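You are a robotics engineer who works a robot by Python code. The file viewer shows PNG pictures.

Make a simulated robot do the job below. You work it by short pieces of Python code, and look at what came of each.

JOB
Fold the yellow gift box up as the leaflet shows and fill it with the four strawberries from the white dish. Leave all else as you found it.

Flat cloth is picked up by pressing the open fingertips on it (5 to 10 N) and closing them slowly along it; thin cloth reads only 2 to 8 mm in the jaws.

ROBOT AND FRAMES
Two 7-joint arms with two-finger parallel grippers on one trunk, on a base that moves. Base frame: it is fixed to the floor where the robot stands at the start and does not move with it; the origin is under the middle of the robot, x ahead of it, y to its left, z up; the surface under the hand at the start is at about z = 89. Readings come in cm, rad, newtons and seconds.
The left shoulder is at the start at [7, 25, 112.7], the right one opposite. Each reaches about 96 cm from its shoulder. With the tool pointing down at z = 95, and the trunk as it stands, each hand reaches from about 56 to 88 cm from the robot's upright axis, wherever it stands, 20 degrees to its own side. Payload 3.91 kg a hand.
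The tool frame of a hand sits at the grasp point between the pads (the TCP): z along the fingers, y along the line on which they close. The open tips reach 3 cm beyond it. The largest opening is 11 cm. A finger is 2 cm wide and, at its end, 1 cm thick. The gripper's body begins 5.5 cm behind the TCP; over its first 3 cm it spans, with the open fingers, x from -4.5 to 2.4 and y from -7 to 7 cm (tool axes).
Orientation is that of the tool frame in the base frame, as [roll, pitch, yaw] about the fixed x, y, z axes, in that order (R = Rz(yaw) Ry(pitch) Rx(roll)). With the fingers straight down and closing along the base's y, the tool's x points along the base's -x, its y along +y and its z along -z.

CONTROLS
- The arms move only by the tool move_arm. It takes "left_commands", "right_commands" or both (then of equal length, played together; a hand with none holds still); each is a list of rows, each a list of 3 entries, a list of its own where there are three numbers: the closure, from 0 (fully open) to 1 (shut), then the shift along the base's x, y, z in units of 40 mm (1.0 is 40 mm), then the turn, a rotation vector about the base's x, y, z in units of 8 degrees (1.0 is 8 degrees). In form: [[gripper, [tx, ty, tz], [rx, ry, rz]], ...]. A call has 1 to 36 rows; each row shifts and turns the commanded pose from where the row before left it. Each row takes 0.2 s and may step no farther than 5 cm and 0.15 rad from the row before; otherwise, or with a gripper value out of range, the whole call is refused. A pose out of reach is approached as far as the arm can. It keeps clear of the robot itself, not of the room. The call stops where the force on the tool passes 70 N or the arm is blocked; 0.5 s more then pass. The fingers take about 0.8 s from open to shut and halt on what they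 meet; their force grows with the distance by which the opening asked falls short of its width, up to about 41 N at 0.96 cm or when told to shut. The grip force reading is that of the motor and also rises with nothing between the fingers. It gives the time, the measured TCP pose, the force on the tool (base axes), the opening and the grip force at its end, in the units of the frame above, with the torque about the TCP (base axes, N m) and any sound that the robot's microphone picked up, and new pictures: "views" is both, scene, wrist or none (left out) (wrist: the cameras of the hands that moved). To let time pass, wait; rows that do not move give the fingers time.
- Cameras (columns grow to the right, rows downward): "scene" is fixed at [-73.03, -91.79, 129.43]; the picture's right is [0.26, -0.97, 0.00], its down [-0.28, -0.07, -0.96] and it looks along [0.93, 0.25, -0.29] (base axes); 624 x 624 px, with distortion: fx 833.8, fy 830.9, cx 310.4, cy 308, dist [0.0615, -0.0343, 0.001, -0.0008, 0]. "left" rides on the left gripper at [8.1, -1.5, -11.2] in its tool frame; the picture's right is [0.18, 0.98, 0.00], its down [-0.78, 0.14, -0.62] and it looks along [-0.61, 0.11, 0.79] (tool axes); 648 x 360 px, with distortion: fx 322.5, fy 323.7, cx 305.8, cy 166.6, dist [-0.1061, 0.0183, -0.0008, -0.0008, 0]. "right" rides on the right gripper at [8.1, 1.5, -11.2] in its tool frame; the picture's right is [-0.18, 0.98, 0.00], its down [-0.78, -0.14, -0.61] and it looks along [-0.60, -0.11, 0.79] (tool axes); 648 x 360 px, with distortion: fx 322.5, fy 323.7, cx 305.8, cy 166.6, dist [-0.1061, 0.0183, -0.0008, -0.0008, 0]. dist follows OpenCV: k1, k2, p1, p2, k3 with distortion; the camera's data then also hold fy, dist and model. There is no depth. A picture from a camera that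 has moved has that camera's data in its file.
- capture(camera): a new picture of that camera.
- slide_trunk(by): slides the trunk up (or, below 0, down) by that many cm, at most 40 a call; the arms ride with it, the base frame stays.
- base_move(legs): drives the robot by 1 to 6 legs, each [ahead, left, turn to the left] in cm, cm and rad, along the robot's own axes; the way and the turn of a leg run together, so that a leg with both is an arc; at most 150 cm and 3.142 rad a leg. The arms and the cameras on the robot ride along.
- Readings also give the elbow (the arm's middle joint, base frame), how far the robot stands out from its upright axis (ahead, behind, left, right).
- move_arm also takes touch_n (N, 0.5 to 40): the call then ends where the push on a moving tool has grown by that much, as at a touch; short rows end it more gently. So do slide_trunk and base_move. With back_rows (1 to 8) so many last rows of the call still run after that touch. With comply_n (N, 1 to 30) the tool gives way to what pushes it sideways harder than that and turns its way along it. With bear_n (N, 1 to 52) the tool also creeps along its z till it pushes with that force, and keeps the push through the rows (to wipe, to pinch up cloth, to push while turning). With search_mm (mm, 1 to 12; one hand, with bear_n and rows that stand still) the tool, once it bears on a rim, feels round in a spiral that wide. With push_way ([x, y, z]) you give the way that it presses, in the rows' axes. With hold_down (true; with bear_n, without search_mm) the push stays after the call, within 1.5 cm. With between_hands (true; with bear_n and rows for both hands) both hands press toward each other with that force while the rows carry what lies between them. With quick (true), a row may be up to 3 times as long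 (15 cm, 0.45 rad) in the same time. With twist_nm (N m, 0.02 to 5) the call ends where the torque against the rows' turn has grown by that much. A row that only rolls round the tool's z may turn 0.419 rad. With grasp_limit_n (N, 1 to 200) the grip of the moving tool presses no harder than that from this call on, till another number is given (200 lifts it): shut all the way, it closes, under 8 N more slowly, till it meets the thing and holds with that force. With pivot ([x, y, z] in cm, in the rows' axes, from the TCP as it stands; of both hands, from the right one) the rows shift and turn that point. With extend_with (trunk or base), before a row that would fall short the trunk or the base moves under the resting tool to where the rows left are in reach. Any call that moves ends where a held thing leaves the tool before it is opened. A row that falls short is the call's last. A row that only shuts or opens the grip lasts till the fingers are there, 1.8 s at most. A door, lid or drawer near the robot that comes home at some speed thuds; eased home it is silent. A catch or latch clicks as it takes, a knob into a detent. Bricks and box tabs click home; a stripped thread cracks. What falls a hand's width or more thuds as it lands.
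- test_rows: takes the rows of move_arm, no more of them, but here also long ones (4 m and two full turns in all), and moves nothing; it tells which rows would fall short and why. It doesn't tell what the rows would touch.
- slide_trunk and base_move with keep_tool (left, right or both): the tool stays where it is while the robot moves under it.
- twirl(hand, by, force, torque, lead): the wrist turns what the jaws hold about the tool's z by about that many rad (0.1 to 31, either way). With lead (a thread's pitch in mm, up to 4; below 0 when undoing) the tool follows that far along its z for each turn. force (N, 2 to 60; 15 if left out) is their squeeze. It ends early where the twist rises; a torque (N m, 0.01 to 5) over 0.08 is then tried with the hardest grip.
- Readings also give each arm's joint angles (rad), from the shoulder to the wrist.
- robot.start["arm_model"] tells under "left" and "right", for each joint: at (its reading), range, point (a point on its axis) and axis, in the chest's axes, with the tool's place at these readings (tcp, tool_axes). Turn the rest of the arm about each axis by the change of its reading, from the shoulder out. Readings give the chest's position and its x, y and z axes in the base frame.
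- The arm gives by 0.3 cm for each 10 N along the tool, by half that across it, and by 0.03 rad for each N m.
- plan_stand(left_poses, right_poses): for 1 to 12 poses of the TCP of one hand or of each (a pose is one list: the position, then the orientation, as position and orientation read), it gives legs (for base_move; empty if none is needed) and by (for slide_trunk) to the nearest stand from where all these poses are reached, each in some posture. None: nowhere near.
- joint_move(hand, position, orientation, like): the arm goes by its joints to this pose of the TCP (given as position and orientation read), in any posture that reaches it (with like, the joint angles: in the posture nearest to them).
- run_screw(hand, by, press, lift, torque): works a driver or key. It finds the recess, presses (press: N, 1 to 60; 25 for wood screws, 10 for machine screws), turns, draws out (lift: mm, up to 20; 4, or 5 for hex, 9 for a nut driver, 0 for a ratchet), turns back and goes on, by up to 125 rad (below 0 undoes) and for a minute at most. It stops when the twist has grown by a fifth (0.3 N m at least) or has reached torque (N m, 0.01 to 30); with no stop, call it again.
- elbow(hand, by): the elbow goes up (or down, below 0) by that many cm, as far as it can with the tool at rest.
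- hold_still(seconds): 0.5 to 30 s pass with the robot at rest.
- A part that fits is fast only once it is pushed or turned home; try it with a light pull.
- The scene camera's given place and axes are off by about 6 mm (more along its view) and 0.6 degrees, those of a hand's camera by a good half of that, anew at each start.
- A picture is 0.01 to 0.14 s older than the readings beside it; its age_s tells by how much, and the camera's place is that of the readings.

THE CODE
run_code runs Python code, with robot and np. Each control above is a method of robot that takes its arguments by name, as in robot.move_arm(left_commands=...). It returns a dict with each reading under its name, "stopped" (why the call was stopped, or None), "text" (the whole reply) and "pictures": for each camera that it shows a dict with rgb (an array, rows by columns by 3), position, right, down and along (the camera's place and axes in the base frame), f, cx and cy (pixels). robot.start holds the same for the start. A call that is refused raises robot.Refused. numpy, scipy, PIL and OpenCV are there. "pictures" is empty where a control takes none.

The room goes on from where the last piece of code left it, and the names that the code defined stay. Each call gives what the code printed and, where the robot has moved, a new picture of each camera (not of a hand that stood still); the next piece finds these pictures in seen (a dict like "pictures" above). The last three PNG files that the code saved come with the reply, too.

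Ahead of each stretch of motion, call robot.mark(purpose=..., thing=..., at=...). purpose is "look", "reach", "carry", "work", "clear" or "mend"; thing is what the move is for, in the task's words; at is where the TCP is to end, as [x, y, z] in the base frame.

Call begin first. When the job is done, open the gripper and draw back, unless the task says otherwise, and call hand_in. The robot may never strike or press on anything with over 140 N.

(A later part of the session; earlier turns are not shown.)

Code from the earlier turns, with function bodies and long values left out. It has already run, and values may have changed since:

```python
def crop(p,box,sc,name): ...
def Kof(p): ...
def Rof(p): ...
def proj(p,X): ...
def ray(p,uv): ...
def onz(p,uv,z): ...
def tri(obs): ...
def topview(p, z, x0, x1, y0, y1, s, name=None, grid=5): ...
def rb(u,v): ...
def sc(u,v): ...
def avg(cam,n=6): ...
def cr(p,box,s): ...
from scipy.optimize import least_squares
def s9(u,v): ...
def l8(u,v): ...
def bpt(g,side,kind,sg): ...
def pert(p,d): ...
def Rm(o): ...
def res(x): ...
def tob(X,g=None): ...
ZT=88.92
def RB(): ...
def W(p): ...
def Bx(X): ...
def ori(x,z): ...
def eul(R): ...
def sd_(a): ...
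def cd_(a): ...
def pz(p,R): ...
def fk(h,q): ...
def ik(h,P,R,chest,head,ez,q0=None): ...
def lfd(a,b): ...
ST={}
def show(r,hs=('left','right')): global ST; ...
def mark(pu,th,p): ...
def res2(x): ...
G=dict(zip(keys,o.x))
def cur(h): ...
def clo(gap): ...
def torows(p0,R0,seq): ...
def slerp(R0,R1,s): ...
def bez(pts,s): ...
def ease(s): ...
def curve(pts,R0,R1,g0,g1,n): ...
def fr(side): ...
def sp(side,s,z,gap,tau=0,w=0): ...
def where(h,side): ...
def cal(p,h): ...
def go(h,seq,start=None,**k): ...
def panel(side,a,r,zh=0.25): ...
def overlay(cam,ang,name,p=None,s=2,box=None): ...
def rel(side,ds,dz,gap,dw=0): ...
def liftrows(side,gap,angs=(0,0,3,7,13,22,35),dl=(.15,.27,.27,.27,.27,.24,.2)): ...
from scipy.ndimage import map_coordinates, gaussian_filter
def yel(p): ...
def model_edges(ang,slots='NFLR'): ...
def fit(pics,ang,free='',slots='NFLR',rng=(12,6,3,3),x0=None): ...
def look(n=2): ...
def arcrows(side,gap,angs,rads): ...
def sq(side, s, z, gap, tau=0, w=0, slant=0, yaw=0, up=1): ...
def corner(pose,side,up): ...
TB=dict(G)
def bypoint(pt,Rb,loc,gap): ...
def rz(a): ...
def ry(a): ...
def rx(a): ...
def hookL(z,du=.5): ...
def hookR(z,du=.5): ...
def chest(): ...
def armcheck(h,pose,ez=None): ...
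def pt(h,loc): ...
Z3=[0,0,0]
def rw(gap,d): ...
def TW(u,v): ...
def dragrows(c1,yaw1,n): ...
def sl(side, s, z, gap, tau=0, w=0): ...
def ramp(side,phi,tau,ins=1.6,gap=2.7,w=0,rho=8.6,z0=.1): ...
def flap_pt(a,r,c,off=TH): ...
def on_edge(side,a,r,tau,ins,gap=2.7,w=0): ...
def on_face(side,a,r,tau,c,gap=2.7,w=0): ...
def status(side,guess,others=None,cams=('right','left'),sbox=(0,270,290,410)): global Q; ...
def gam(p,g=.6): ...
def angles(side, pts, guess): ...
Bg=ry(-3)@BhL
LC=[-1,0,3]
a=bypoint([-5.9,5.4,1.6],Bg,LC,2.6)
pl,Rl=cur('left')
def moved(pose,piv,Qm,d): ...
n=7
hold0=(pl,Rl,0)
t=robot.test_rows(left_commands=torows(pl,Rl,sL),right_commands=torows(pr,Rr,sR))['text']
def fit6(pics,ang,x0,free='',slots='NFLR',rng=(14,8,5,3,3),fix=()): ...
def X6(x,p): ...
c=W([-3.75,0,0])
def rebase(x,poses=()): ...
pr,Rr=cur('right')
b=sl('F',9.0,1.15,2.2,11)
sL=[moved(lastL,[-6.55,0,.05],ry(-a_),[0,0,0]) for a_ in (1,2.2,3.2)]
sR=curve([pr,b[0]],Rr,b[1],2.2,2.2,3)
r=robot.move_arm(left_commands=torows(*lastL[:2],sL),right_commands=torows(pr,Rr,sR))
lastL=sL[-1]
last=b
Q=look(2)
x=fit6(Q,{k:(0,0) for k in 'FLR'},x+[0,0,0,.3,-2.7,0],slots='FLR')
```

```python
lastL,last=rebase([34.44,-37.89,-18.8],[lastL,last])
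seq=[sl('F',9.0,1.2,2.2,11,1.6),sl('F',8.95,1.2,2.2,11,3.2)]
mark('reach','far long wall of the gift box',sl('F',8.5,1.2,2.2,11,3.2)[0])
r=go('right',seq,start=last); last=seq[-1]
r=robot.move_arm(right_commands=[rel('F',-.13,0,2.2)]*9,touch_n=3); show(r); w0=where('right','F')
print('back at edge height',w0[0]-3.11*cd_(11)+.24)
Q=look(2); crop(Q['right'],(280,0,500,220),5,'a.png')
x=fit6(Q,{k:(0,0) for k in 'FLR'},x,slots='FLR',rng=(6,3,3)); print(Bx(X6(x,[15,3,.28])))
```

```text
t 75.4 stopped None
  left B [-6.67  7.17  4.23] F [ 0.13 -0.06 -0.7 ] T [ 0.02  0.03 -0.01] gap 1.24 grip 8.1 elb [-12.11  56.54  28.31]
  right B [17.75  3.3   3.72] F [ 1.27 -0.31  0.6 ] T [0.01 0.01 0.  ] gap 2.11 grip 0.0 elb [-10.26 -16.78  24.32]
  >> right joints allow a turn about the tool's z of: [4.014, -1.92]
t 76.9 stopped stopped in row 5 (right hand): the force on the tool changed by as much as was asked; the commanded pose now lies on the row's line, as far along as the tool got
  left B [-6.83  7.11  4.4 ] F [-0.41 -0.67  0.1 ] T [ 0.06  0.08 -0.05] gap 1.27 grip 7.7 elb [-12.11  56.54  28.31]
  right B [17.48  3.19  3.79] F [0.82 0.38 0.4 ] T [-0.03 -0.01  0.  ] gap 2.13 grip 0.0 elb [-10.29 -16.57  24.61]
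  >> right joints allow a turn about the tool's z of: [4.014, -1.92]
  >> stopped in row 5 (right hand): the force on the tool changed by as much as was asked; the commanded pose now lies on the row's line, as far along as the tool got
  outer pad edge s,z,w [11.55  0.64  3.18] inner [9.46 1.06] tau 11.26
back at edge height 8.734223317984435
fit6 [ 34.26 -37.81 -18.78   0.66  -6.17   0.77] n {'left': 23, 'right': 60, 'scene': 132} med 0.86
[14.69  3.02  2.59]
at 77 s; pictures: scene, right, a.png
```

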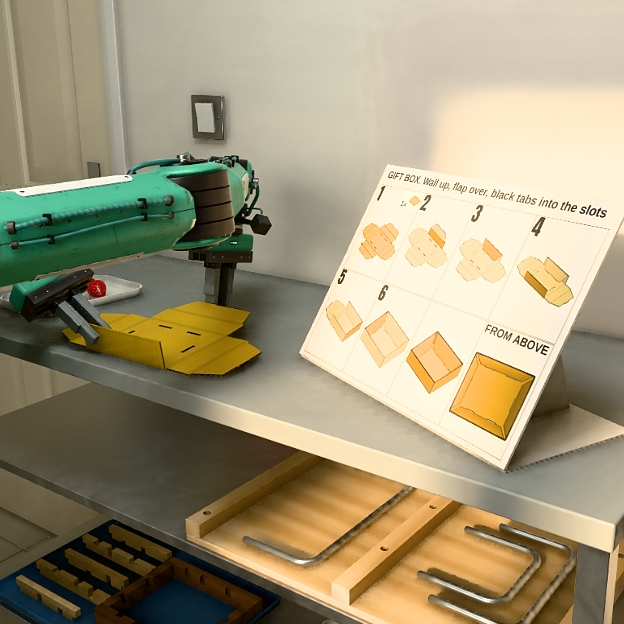

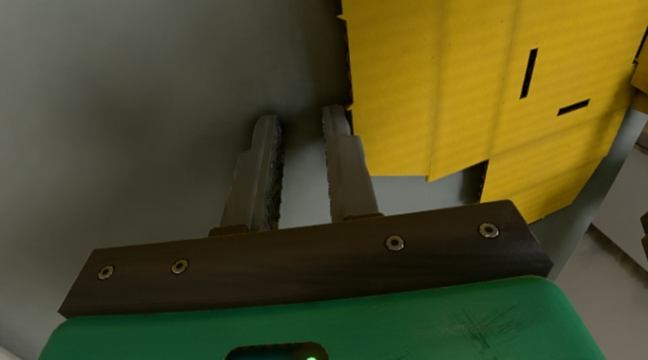

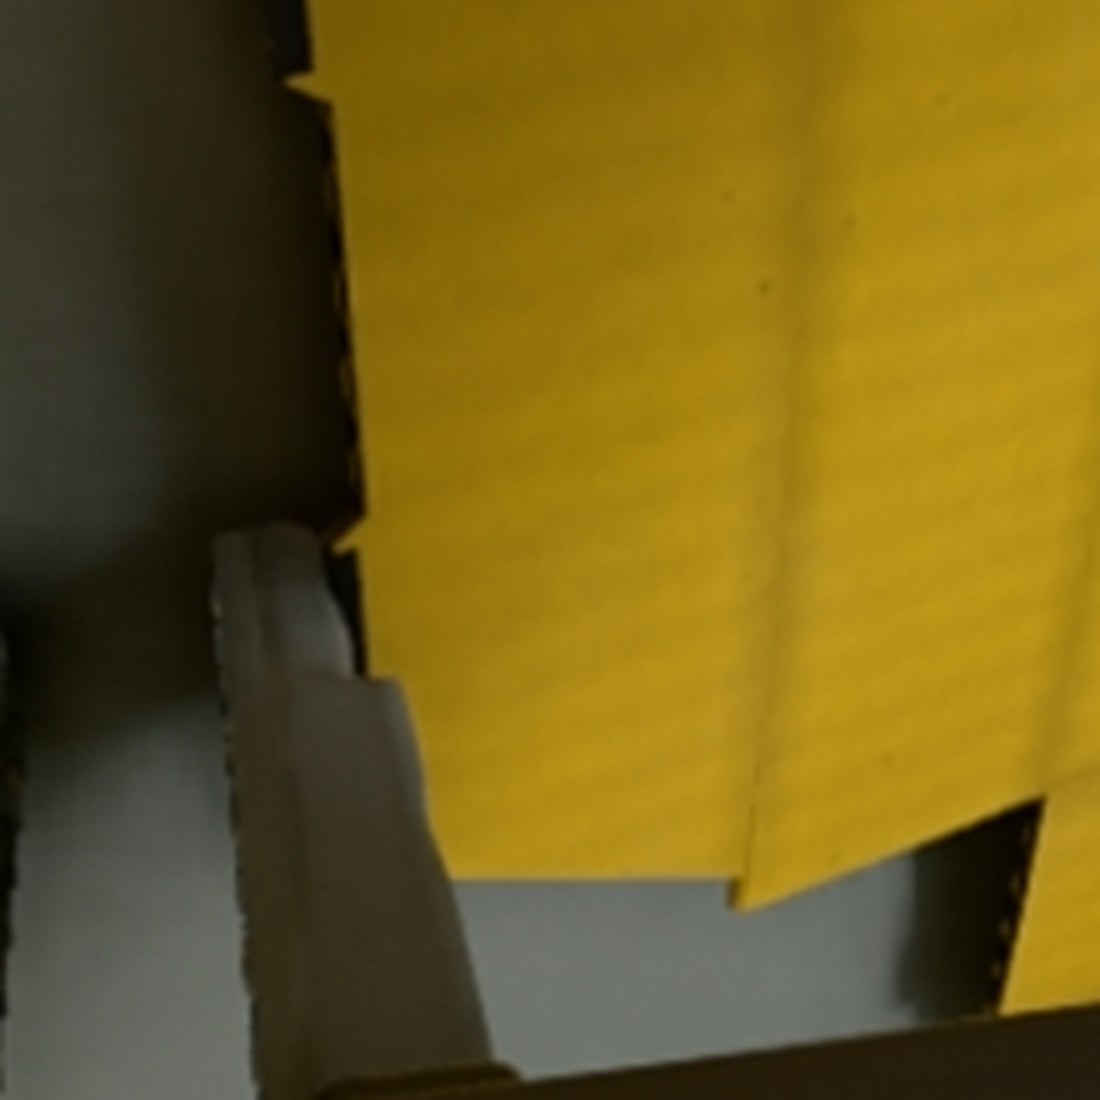

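```python
lastL,=rebase([34.30,-37.83,-18.8],[lastL]); lastL=(lastL[0]+[-.15,0,0],lastL[1],0)
def Ept(th,a,r,L=4.6,span=12.9): return flap_pt(a+th,r,L)+[-span*(1-cd_(th)),span*sd_(th)]
def on_E(side,E,tau,ins,gap,w,dl=0): 
    E=E*(1-dl/np.linalg.norm(E)); return sl(side,E[0]-ins*sd_(tau),E[1]-ins*cd_(tau),gap,tau,w)
st=on_E('F',Ept(6.1,0,0),11,1.2,2.2,3.2); print(st[0],cur('right')[0])
plan=[(6.1,.5,3,11,.22,0),(5,3.5,10,10,.35,2),(3,7,17,8,.4,5),(1,11,24,4,.4,8),(0,14,32,-2,.4,10.2)]
sR=[on_E('F',Ept(th,a,r_),t,1.2,2.2,3.2,dl) for th,a,r_,t,dl,k in plan]
sL=[moved(lastL,[-6.55,0,.05],ry(k),[0,0,-.15*k/10]) for th,a,r_,t,dl,k in plan]
mark('work','far long wall of the gift box (wall up)',sR[-1][0])
r=robot.move_arm(left_commands=torows(*lastL[:2],sL),right_commands=torows(*st[:2],sR)); show(r); lastL=sL[-1]; last=sR[-1]; where('right','F')
Q=look(1)
x=fit6(Q,{'F':(14,32),'L':(0,0),'R':(0,0)},[G['x'],G['y'],G['yaw'],0,0,0],'F',slots='FLR')
```

```text
[17.64  3.2   3.77] [17.64  3.18  3.79]
t 78.5 stopped None
  left B [-6.29  7.13  4.23] F [-7.5   0.93  7.8 ] T [-0.02  0.   -0.07] gap 1.28 grip 9.6 elb [-11.95  55.7   29.7 ]
  right B [15.96  3.18  6.34] F [ 8.58 -1.31  2.7 ] T [-0.04 -0.11  0.02] gap 2.18 grip 0.1 elb [-11.62 -22.6   26.45]
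  >> left joints allow a turn about the tool's z of: [2.793, -5.585]
  >> right joints allow a turn about the tool's z of: [3.665, -2.094]
  outer pad edge s,z,w [10.77  3.39  3.17] inner [8.59 3.3 ] tau -2.27
fit6 [ 34.   -37.85 -19.08  -0.     0.71   0.46  24.34  14.21] n {'left': 36, 'right': 61, 'scene': 132} med 0.62
at 79 s; pictures: scene, right, left
```

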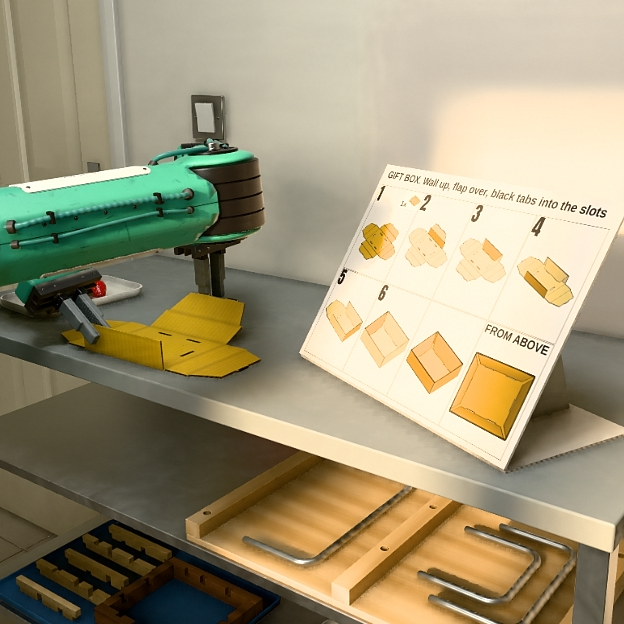

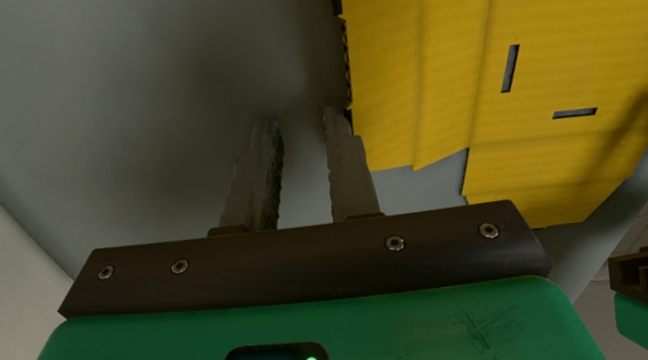

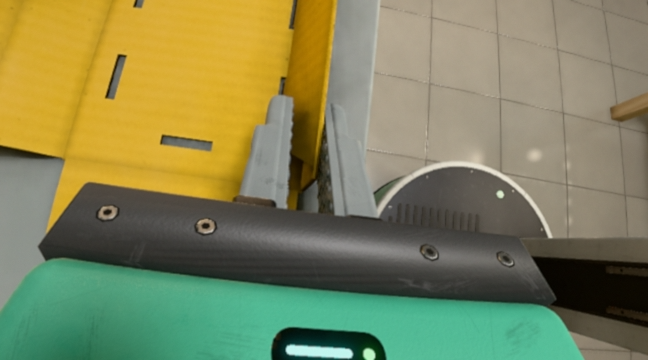

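```python
lastL,last=rebase([34.08,-37.86,-19.0],[lastL,last])
def slant(pose,side,deg,piv): 
    return moved(pose,piv,rx(deg) if side in 'NF' else ry(deg),[0,0,0])
def tipc(pose): return pose[0]+RB().T@pose[1]@[0,0,3]
print(last[0],on_E('F',Ept(0,24,14),-2,1.45,2.2,3.2,.2)[0])
s1=[on_E('F',Ept(0,a,r_),t,1.45,2.2,3.2,.2) for a,r_,t in [(20,28,-8),(18,40,-14),(17,53,-18),(18,66,-18),(21,78,-18),(26,83,-18)]]
s2=[on_face('F',a,r_,t,3.15,g,3.2) for a,r_,t,g in [(38,84,-15,2.6),(52,84,-10,3.2),(66,84,-5,3.2),(79,84,0,3.2),(90,84,0,3.2)]]
s2=[slant(p,'F',k,tipc(p)) for p,k in zip(s2,(1,3,5,7,8))]
end=sp('F',.45,1.5,1.5,0,3.2); end=slant(end,'F',8,tipc(end))
print(robot.test_rows(right_commands=torows(*last[:2],s1+s2+[end]))['text'])
mark('work','far long wall of the gift box (wall up)',s1[-1][0])
r=go('right',s1,start=last); last=s1[-1]; where('right','F')
Q=look(1)
x=fit6(Q,{'F':(26,83),'L':(0,0),'R':(0,0)},[G['x'],G['y'],G['yaw'],0,0,0],'F',slots='FLR')
overlay('right',{'F':x[6:],'L':(0,0)},'a.png',Q['right'])
```

```text
[15.82  3.35  6.17] [15.98  3.2   6.24]
every row is in reach
t 80.1 stopped None
  left B [-5.99  7.21  4.29] F [-6.64 -0.07  5.4 ] T [-0.08 -0.03 -0.15] gap 1.28 grip 8.7 elb [-12.2   56.28  29.91]
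  right B [10.51  3.21  8.52] F [ 3.65 -1.07  1.5 ] T [-0.03 -0.1  -0.05] gap 2.26 grip 0.1 elb [-14.07 -28.56  28.4 ]
  >> right joints allow a turn about the tool's z of: [3.491, -2.443]
  outer pad edge s,z,w [6.12 6.02 3.19] inner [3.98 5.32] tau -18.2
fit6 [ 34.04 -37.86 -19.83  -0.07  -0.31   0.09  20.97  88.19] n {'left': 35, 'right': 45, 'scene': 128} med 0.36
at 80 s; pictures: scene, right, a.png
```

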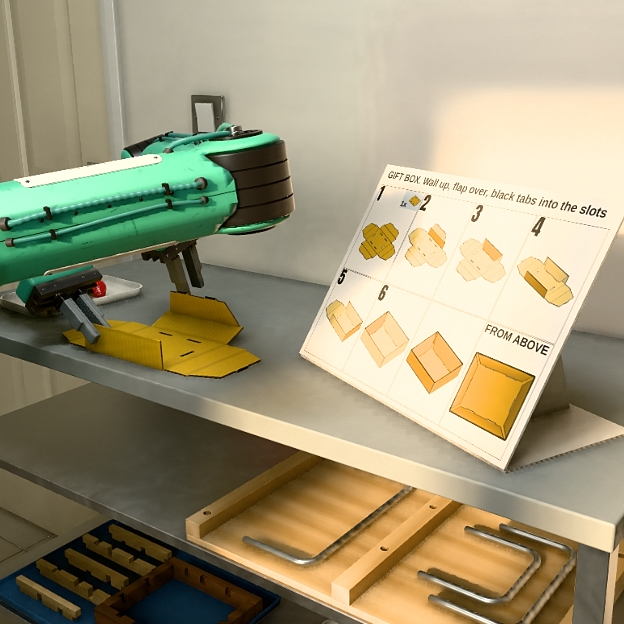

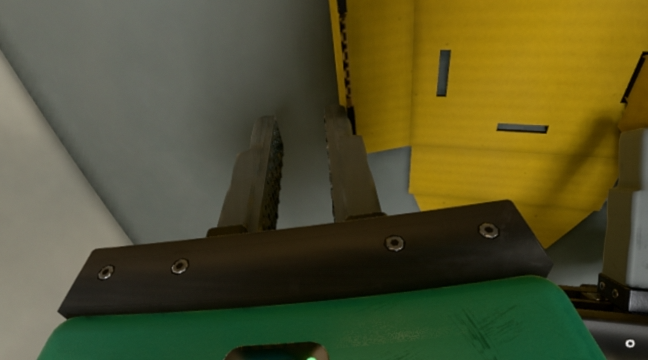

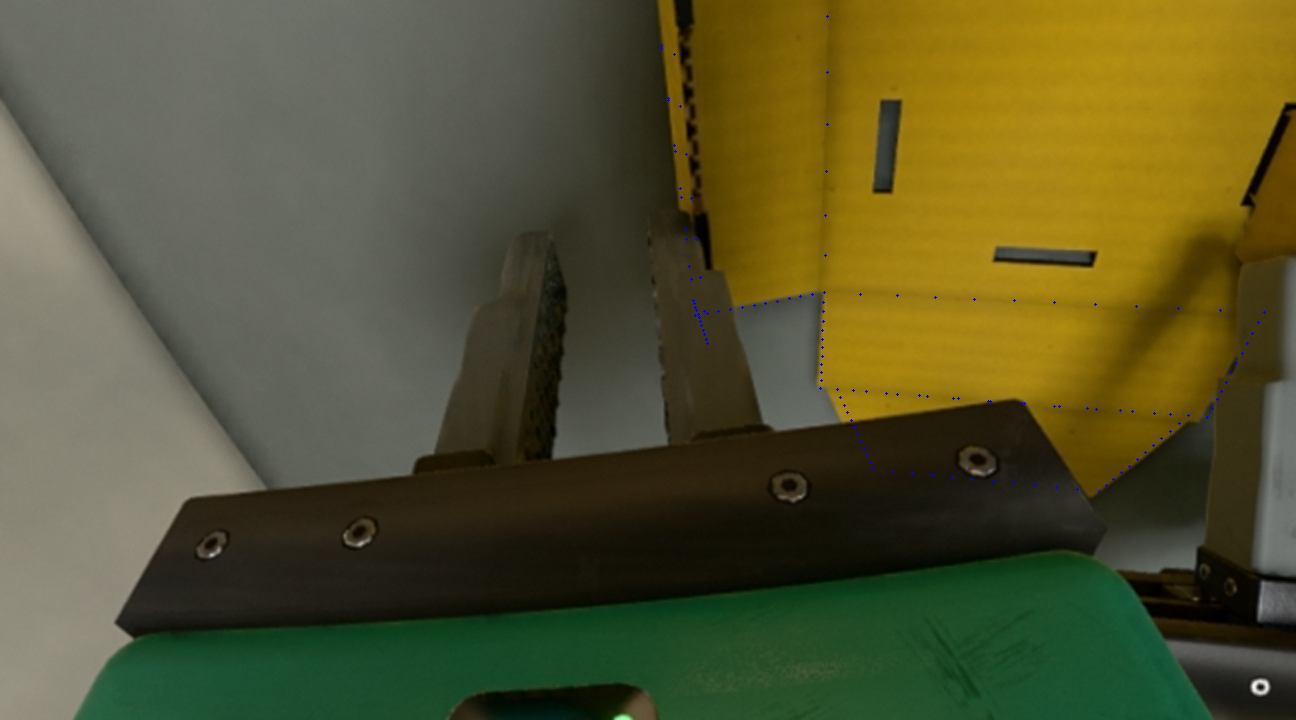

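```python
lastL,last=rebase([34.06,-37.86,-19.5],[lastL,last])
s2=[on_face('F',a,r_,t,3.25,g,3.2) for a,r_,t,g in [(35,86,-15,2.6),(50,85,-10,3.2),(65,84,-5,3.2),(79,84,0,3.2),(90,84,0,3.2)]]
s2=[slant(p,'F',k,tipc(p)) for p,k in zip(s2,(1,3,5,7,8))]
mark('work','far long wall of the gift box (wall up, flap over)',s2[-1][0])
r=go('right',s2,start=last); last=s2[-1]; where('right','F')
Q=look(1)
x=fit6(Q,{'F':(92,82),'L':(0,0),'R':(0,0)},[G['x'],G['y'],G['yaw'],0,0,0],'F',slots='LR',fix=(3,4,5))
overlay('right',{'F':(92,82),'L':(0,0),'N':(88,160)},'a.png',Q['right']);overlay('left',{'F':(92,82),'L':(0,0)},'b.png',Q['left'])
```

```text
t 81.7 stopped None
  left B [-5.83  6.96  4.44] F [-1.44 -0.72  3.3 ] T [-0.15 -0.04 -0.19] gap 1.28 grip 9.3 elb [-12.41  55.96  29.54]
  right B [5.69 2.72 8.3 ] F [1.34 1.32 2.6 ] T [ 0.02  0.02 -0.04] gap 3.22 grip 0.0 elb [-14.87 -30.94  26.55]
  >> right joints allow a turn about the tool's z of: [3.491, -2.443]
  outer pad edge s,z,w [0.89 5.33 3.15] inner [-2.33  5.33] tau 0.15
fit6 [ 33.91 -37.88 -20.88  -0.     0.     0.    85.32  84.99] n {'left': 27, 'right': 24, 'scene': 112} med 0.55
at 82 s; pictures: scene, right, a.png, b.png
```

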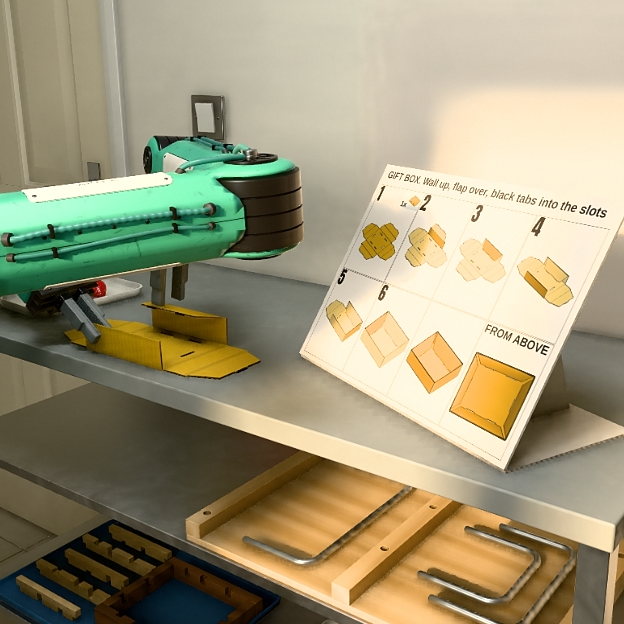

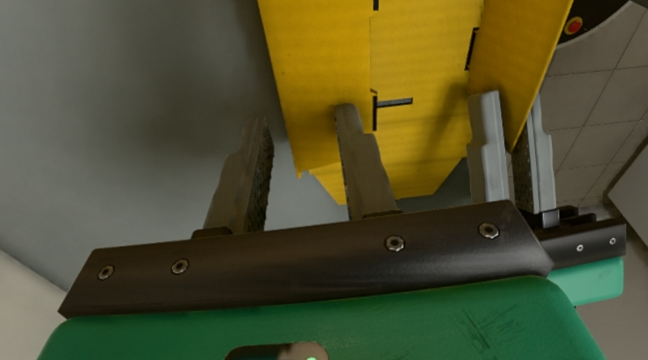

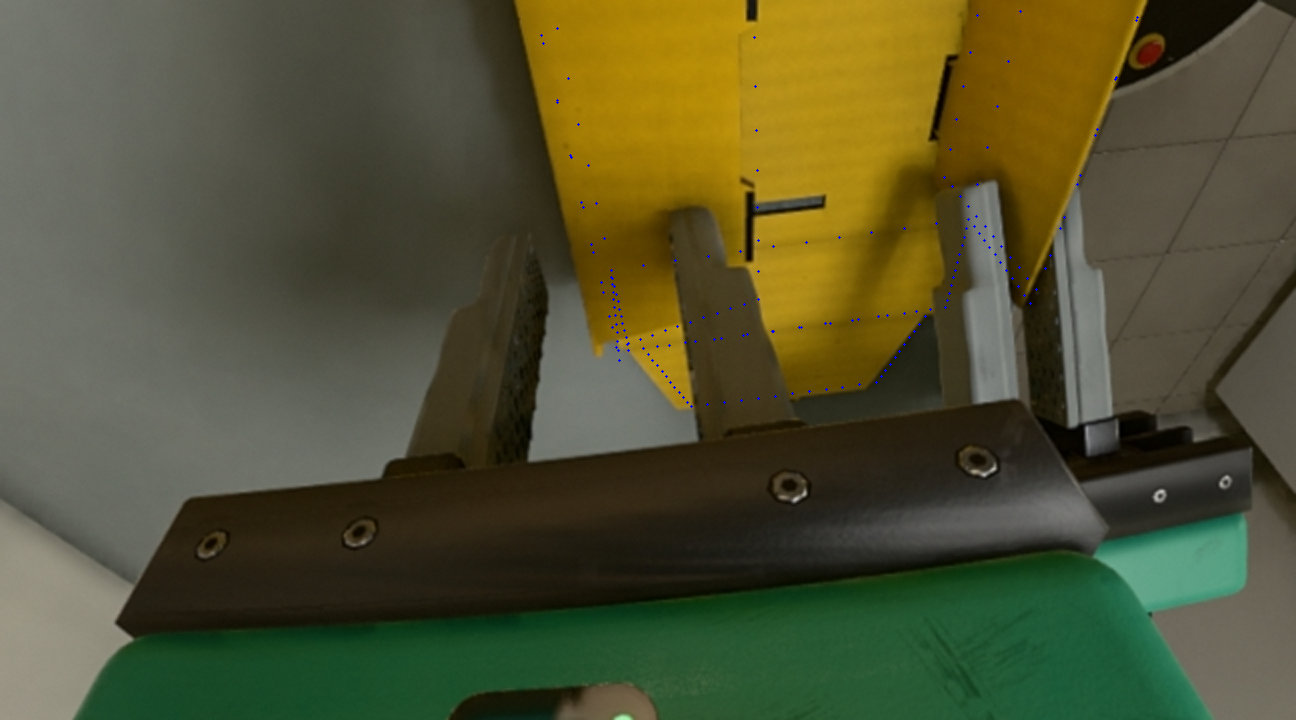

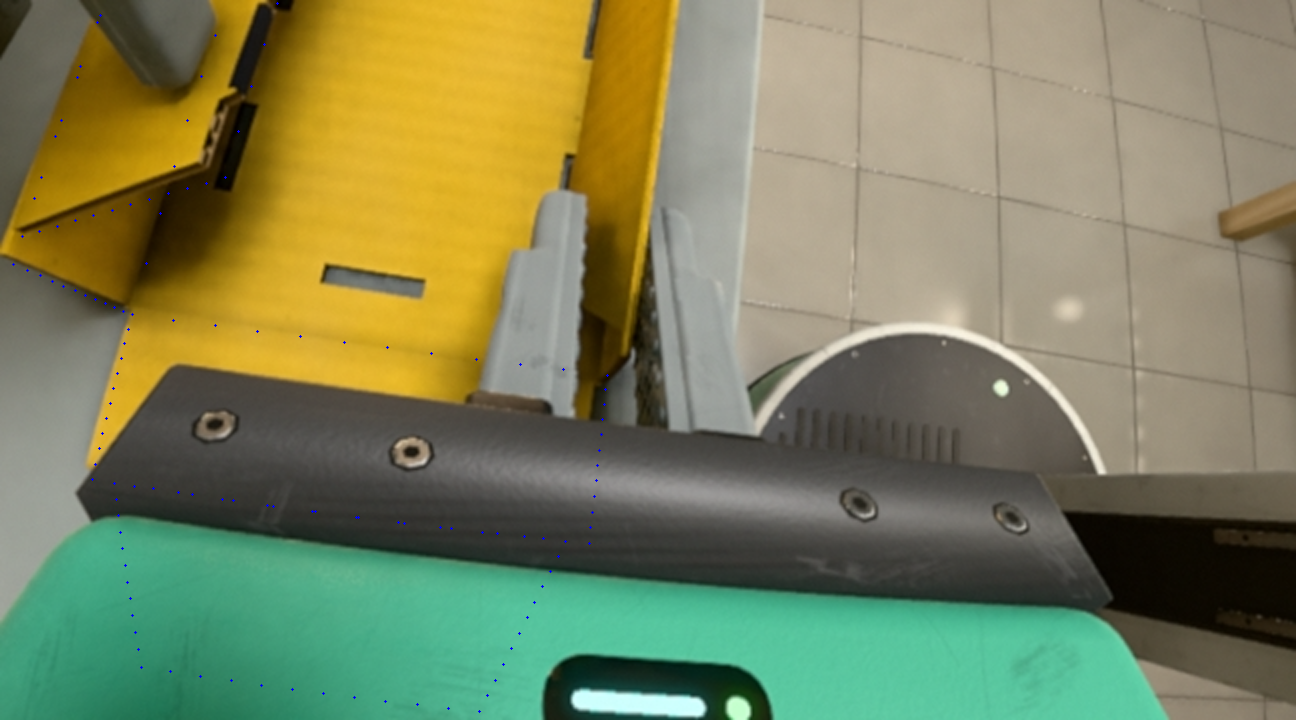

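```python
lastL,last=rebase([33.96,-37.87,-20.5],[lastL,last])
PIN=[(-2.45,.8,4.65),(-2.15,.75,4.0),(-1.75,.65,3.4),(-1.4,.5,2.8),(-1.33,.52,2.2),(-1.22,.63,1.7),(-1.15,.7,1.45),(-.95,.5,1.45),(-.95,.5,1.45)]
seq=[sp('F',so,z,so-si,0,3.1) for si,so,z in PIN]; seq=[slant(p,'F',8,tipc(p)) for p in seq]
mark('work','tabs of the far flap into their slots',seq[-1][0])
r=go('right',seq,start=last); last=seq[-1]; where('right','F')
Q=look(2); crop(Q['left'],(0,0,400,220),3.5,'b.png')
```

```text
t 83.8 stopped None
  left B [-5.87  6.9   4.46] F [ 0.07 -1.9   5.2 ] T [-0.17 -0.09 -0.07] gap 1.28 grip 8.9 elb [-12.89  55.74  30.06]
  right B [6.58 2.74 7.31] F [15.26 -0.27 54.8 ] T [-0.34 -0.98  0.12] gap 1.63 grip 9.8 elb [-14.21 -31.27  25.88]
  >> right joints allow a turn about the tool's z of: [3.491, -2.443]
  outer pad edge s,z,w [1.15 4.39 3.17] inner [-0.48  4.3 ] tau -2.98
at 84 s; pictures: scene, right, b.png
```

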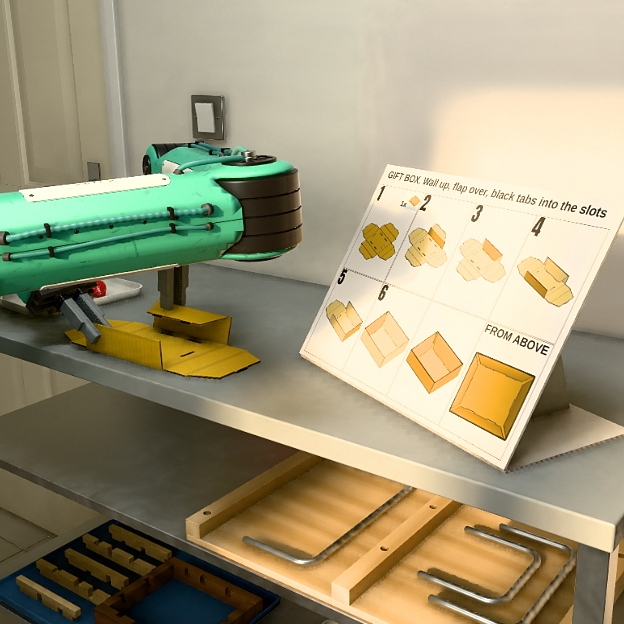

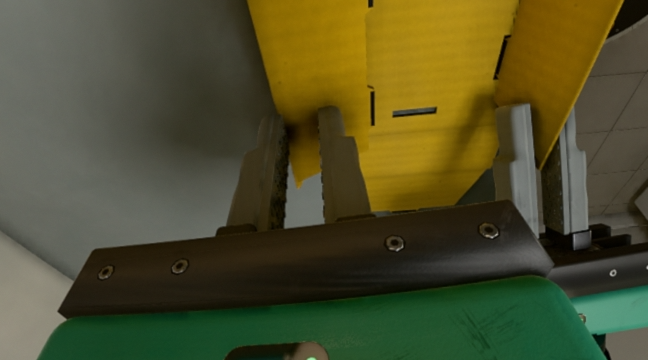

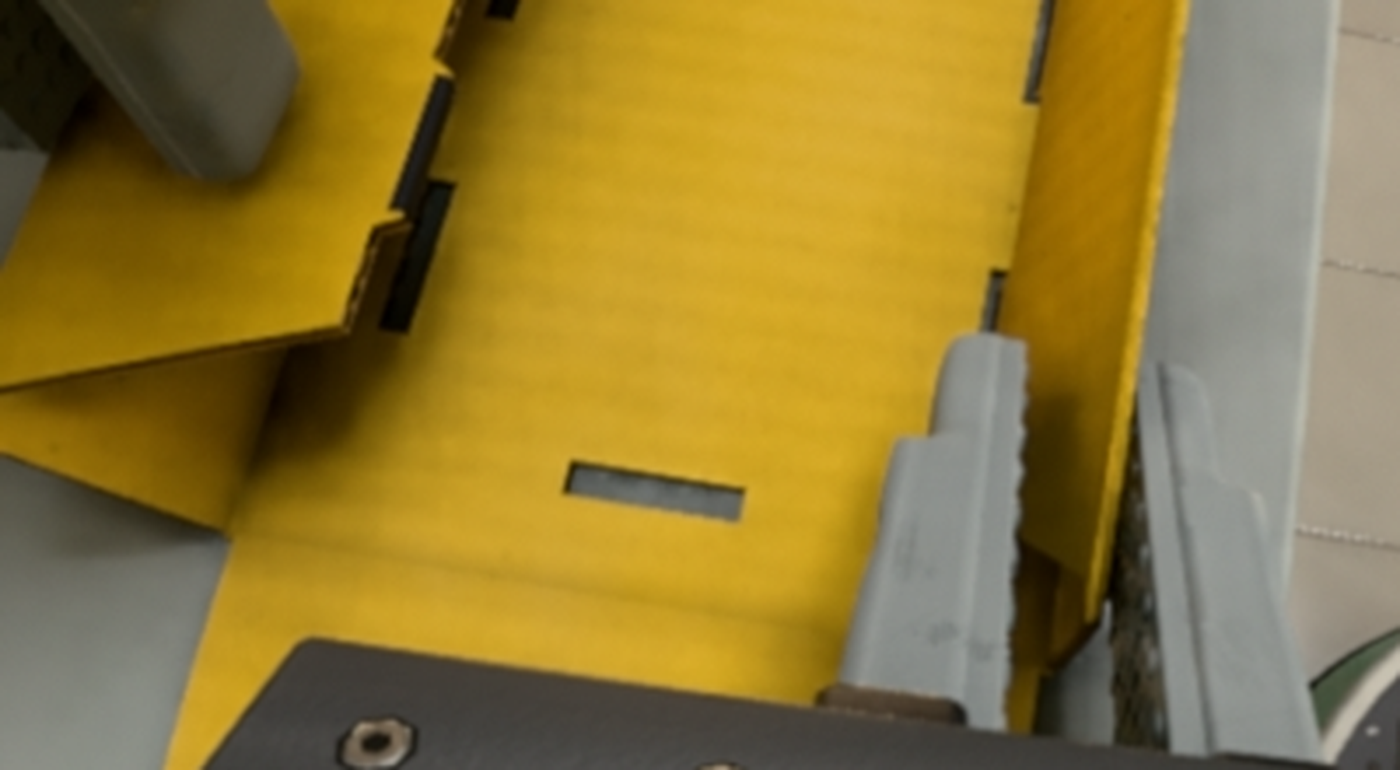

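```python
mark('mend','far wall of the gift box',cur('right')[0]+[0,0,.7])
r=robot.move_arm(right_commands=[rel('F',0,1.3,1.45),rel('F',0,1.3,1.45),rel('F',0,.9,1.45)]); show(r); where('right','F')
Q=look(2)
x=fit6(Q,{'F':(76,90),'L':(0,0),'R':(0,0)},[G['x'],G['y'],G['yaw'],0,0,0],'F',slots='LR',fix=(3,4,5))
overlay('right',{'F':x[6:],'L':(0,0),'N':(88,160)},'a.png',Q['right']);overlay('left',{'F':x[6:],'L':(0,0)},'b.png',Q['left'])
```

```text
t 84.8 stopped None
  left B [-5.87  6.89  4.44] F [-3.64  0.03  3.6 ] T [-0.1  -0.1  -0.15] gap 1.28 grip 9.2 elb [-13.25  55.71  29.84]
  right B [6.07 2.6  8.06] F [1.49 0.88 1.1 ] T [ 0.01 -0.03 -0.01] gap 1.39 grip 0.1 elb [-14.28 -31.26  25.98]
  >> right joints allow a turn about the tool's z of: [3.491, -2.443]
  outer pad edge s,z,w [0.38 5.09 3.02] inner [-1.01  5.09] tau -0.03
fit6 [ 33.85 -37.88 -20.93  -0.     0.     0.    73.59  95.63] n {'left': 24, 'right': 25, 'scene': 106} med 0.47
at 85 s; pictures: scene, right, a.png, b.png
```

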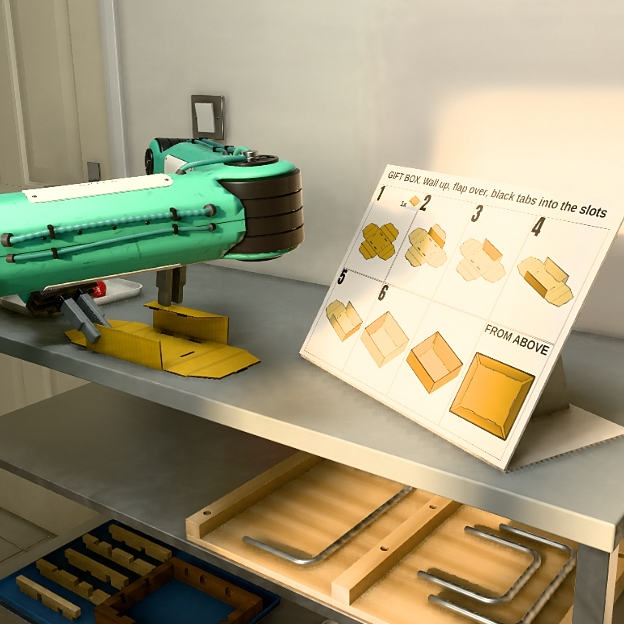

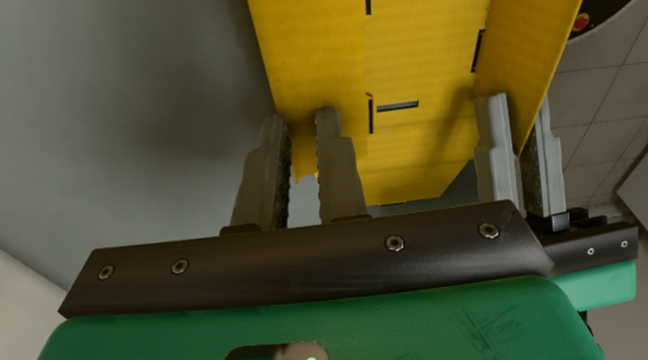

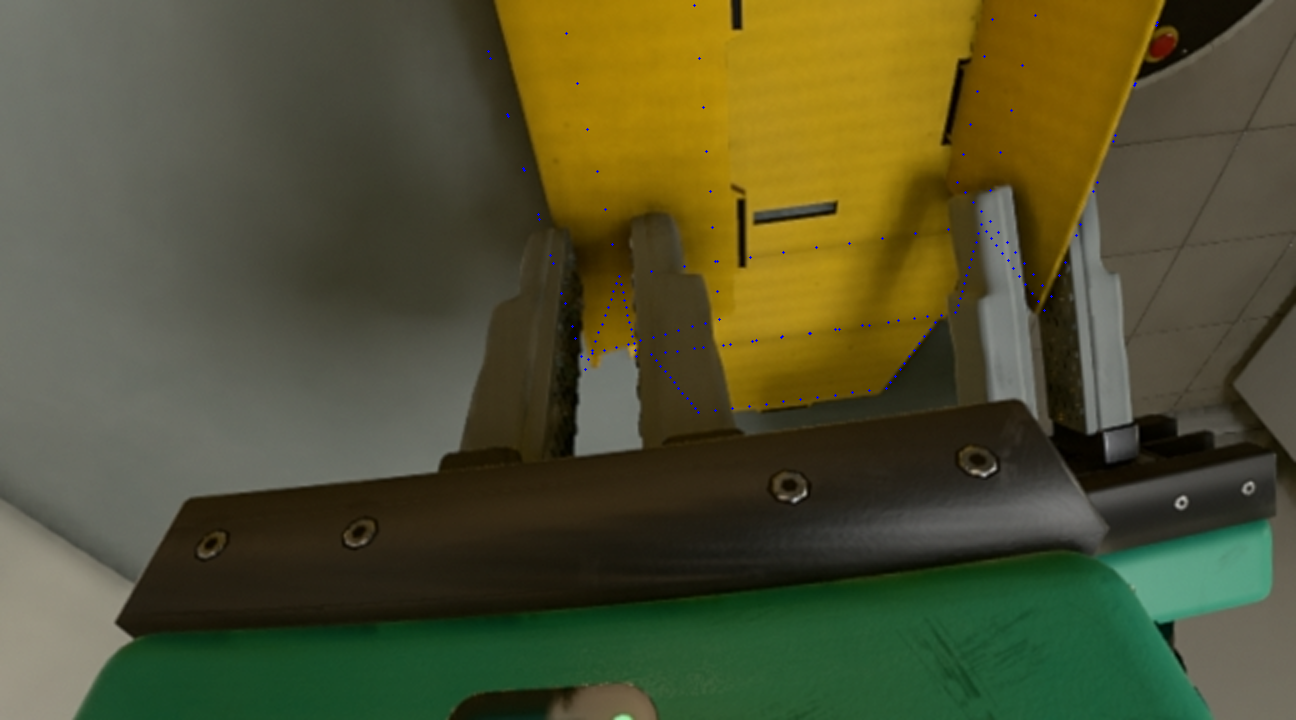

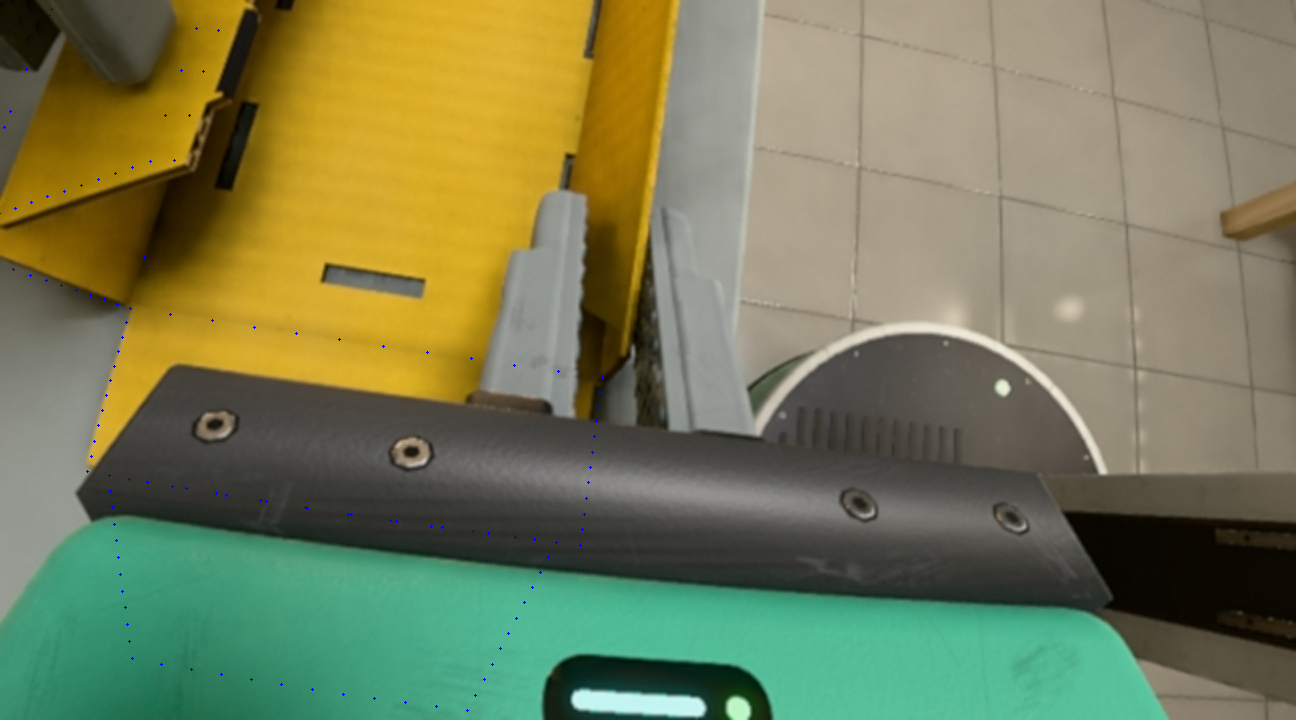

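```python
mark('work','far flap of the gift box (flap down)',cur('right')[0]+[0,0,-1.4])
r=robot.move_arm(right_commands=[rel('F',0,0,3.4),rel('F',0,-.4,3.4),rel('F',0,-.5,3.4),rel('F',.15,-.5,3.4)],touch_n=18); show(r); w0=where('right','F')
```

```text
t 86.3 stopped None
  left B [-5.84  6.88  4.44] F [-2.33 -0.34  6.2 ] T [-0.16 -0.06 -0.11] gap 1.28 grip 8.9 elb [-12.76  55.51  29.99]
  right B [6.19 2.59 6.84] F [ 0.08 -0.5   5.3 ] T [-0.04  0.08  0.  ] gap 3.39 grip 0.0 elb [-14.14 -31.36  25.73]
  >> right joints allow a turn about the tool's z of: [3.491, -2.443]
  outer pad edge s,z,w [1.48 3.86 3.01] inner [-1.91  3.88] tau 0.26
at 86 s; pictures: scene, right
```

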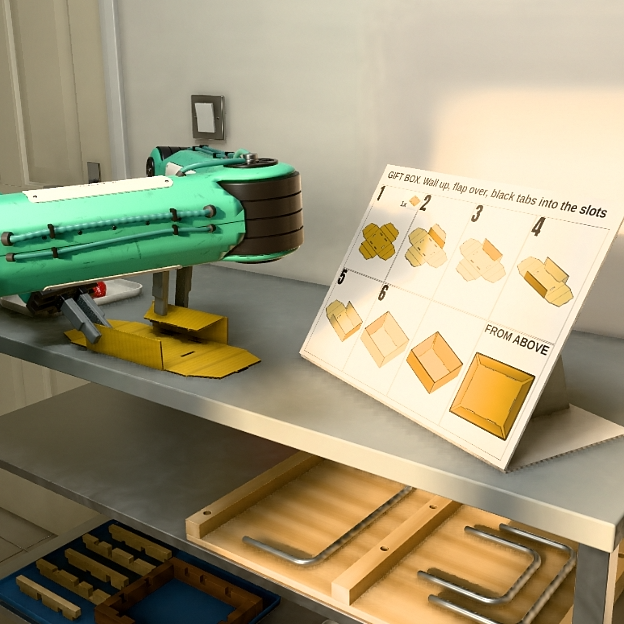

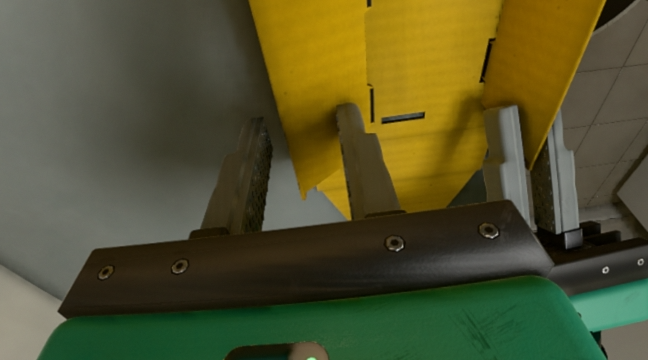

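```python
def pinchrows(side,z,ds=0):
    dz=(1.45-z)/5; return [rel(side,ds/5,dz,g) for g in (2.8,2.3,1.95,1.95,1.95)]+[rel(side,0,0,1.45)]*2
mark('work','tabs of the far flap into their slots',cur('right')[0]+[0,0,-2.4])
r=robot.move_arm(right_commands=pinchrows('F',3.8),touch_n=20); show(r); w0=where('right','F')
Q=look(2); crop(Q['left'],(0,0,400,220),3.5,'b.png')
```

```text
t 88.4 stopped None
  left B [-5.81  6.88  4.44] F [-2.34 -0.02  4.9 ] T [-0.09 -0.08 -0.11] gap 1.27 grip 8.9 elb [-12.76  55.51  29.99]
  right B [6.3  2.6  4.53] F [ 0.13 -0.06  4.7 ] T [ 0.03  0.18 -0.08] gap 1.68 grip 8.5 elb [-14.15 -31.07  24.26]
  >> right joints allow a turn about the tool's z of: [3.491, -2.443]
  >> heard: click, click
  outer pad edge s,z,w [0.73 1.55 3.01] inner [-0.95  1.56] tau 0.26
at 88 s; pictures: scene, right, b.png
```

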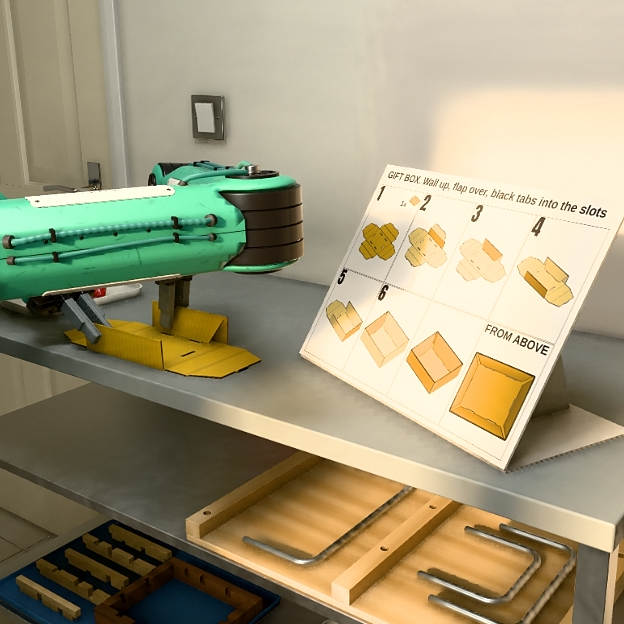

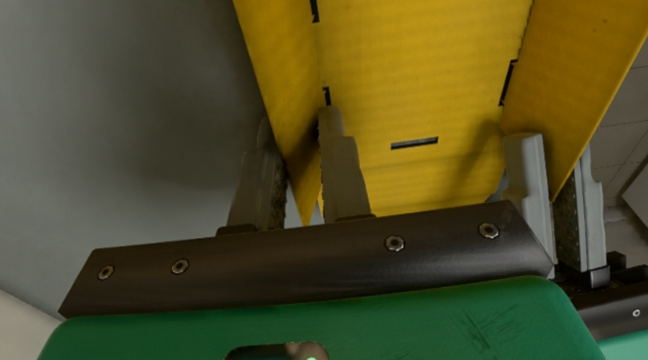

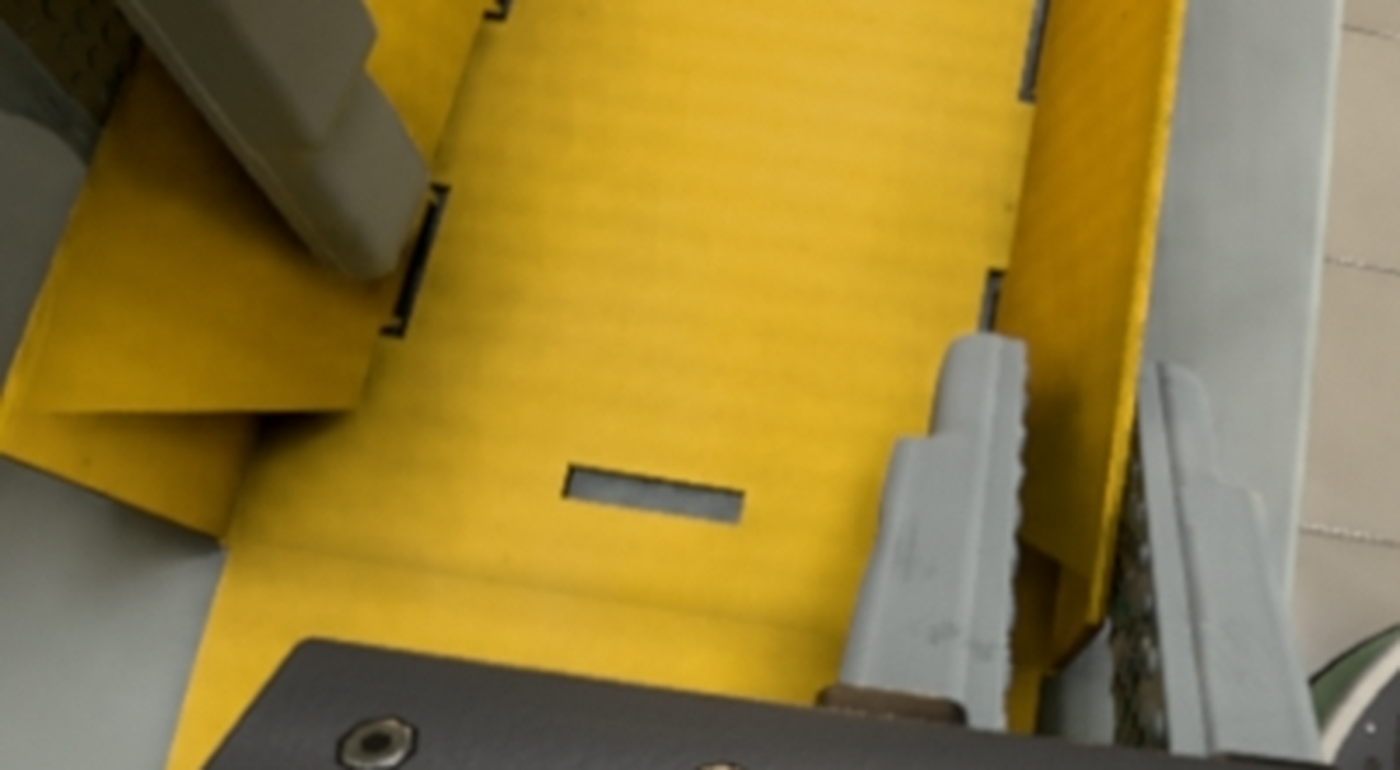

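```python
pl,Rl=cur('left'); pr,Rr=cur('right'); gp=pt('left',LC); print(gp,tob(W(gp),TB))
PSI=-26; n=17
piv=[gp[0],gp[1],0]
b0=sl('R',9.6,.9,2.2,12,-2.7); b=moved(b0,piv,rz(PSI),Z3)
for q in ([-1.7,-16.3,0],[-3.7,-16.3,0],[-6.39,-7.95,0],[-2.7,-7.5,0]): print(tob(W(moved((np.array(q),Rl,0),piv,rz(PSI),Z3)[0]),TB))
ax=-(RB().T@Rr)[:,2]
up=[(pr,Rr,3.2),(pr+ax*1.0,Rr,3.2),(pr+ax*3.0,Rr,3.2),(pr+ax*4.6+[0,-.5,0],Rr,3.2),(pr+ax*5.2+[0,-2.2,0],Rr,3.2)]
sR=up+curve([up[-1][0],up[-1][0]+[-1,-13,1],b[0]+[1,0,8],b[0]],Rr,b[1],3.2,2.2,n)
sL=[(pl,Rl,0)]*5+[moved((pl,Rl,0),piv,rz(PSI*ease(min(1,s*1.4))),[0,0,.15*min(1,6*s)]) for s in np.arange(1,n+1)/n]
t=robot.test_rows(left_commands=torows(pl,Rl,sL),right_commands=torows(pr,Rr,sR))['text']; print(t)
for p in sR[5::3]: armcheck('right',p)
```

```text
[-5.67  5.21  1.76] [[-30.09   6.7    1.66]]
[[-35.8  -14.42  -0.1 ]]
[[-37.6  -13.55  -0.1 ]]
[[-36.42  -4.86  -0.1 ]]
[[-32.9   -6.05  -0.1 ]]
every row is in reach
right [ 1.57  0.62 -1.46  1.62  1.66 -1.57 -0.5 ] err 0.0 elbow [-39.82 -32.47  24.16] wrist [-18.14  -2.73  28.49] leaflet: forearm 23.1 hand 20.7 cam 16.9
right [ 1.57  0.76 -1.45  1.71  1.69 -1.56 -0.24] err 0.0 elbow [-43.24 -37.    24.16] wrist [-20.22  -8.34  28.82] leaflet: forearm 22.3 hand 16.8 cam 17.3
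right [ 1.57  0.96 -1.44  1.89  1.71 -1.54  0.15] err 0.0 elbow [-48.95 -42.38  24.16] wrist [-25.38 -14.17  28.81] leaflet: forearm 23.3 hand 15.9 cam 22.3
right [ 1.58  1.16 -1.47  2.09  1.72 -1.49  0.58] err 0.0 elbow [-55.88 -46.67  24.16] wrist [-32.12 -18.47  27.81] leaflet: forearm 26.9 hand 18.9 cam 28.5
right [ 1.6   1.31 -1.55  2.24  1.68 -1.41  0.99] err 0.0 elbow [-61.42 -48.88  24.16] wrist [-37.5  -20.61  25.53] leaflet: forearm 29.5 hand 21.3 cam 32.6
right [ 1.63  1.37 -1.67  2.3   1.6  -1.33  1.3 ] err 0.0 elbow [-63.63 -49.5   24.16] wrist [-39.87 -21.11  22.68] leaflet: forearm 29.9 hand 22.2 cam 33.5
at 88 s; pictures: scene
```

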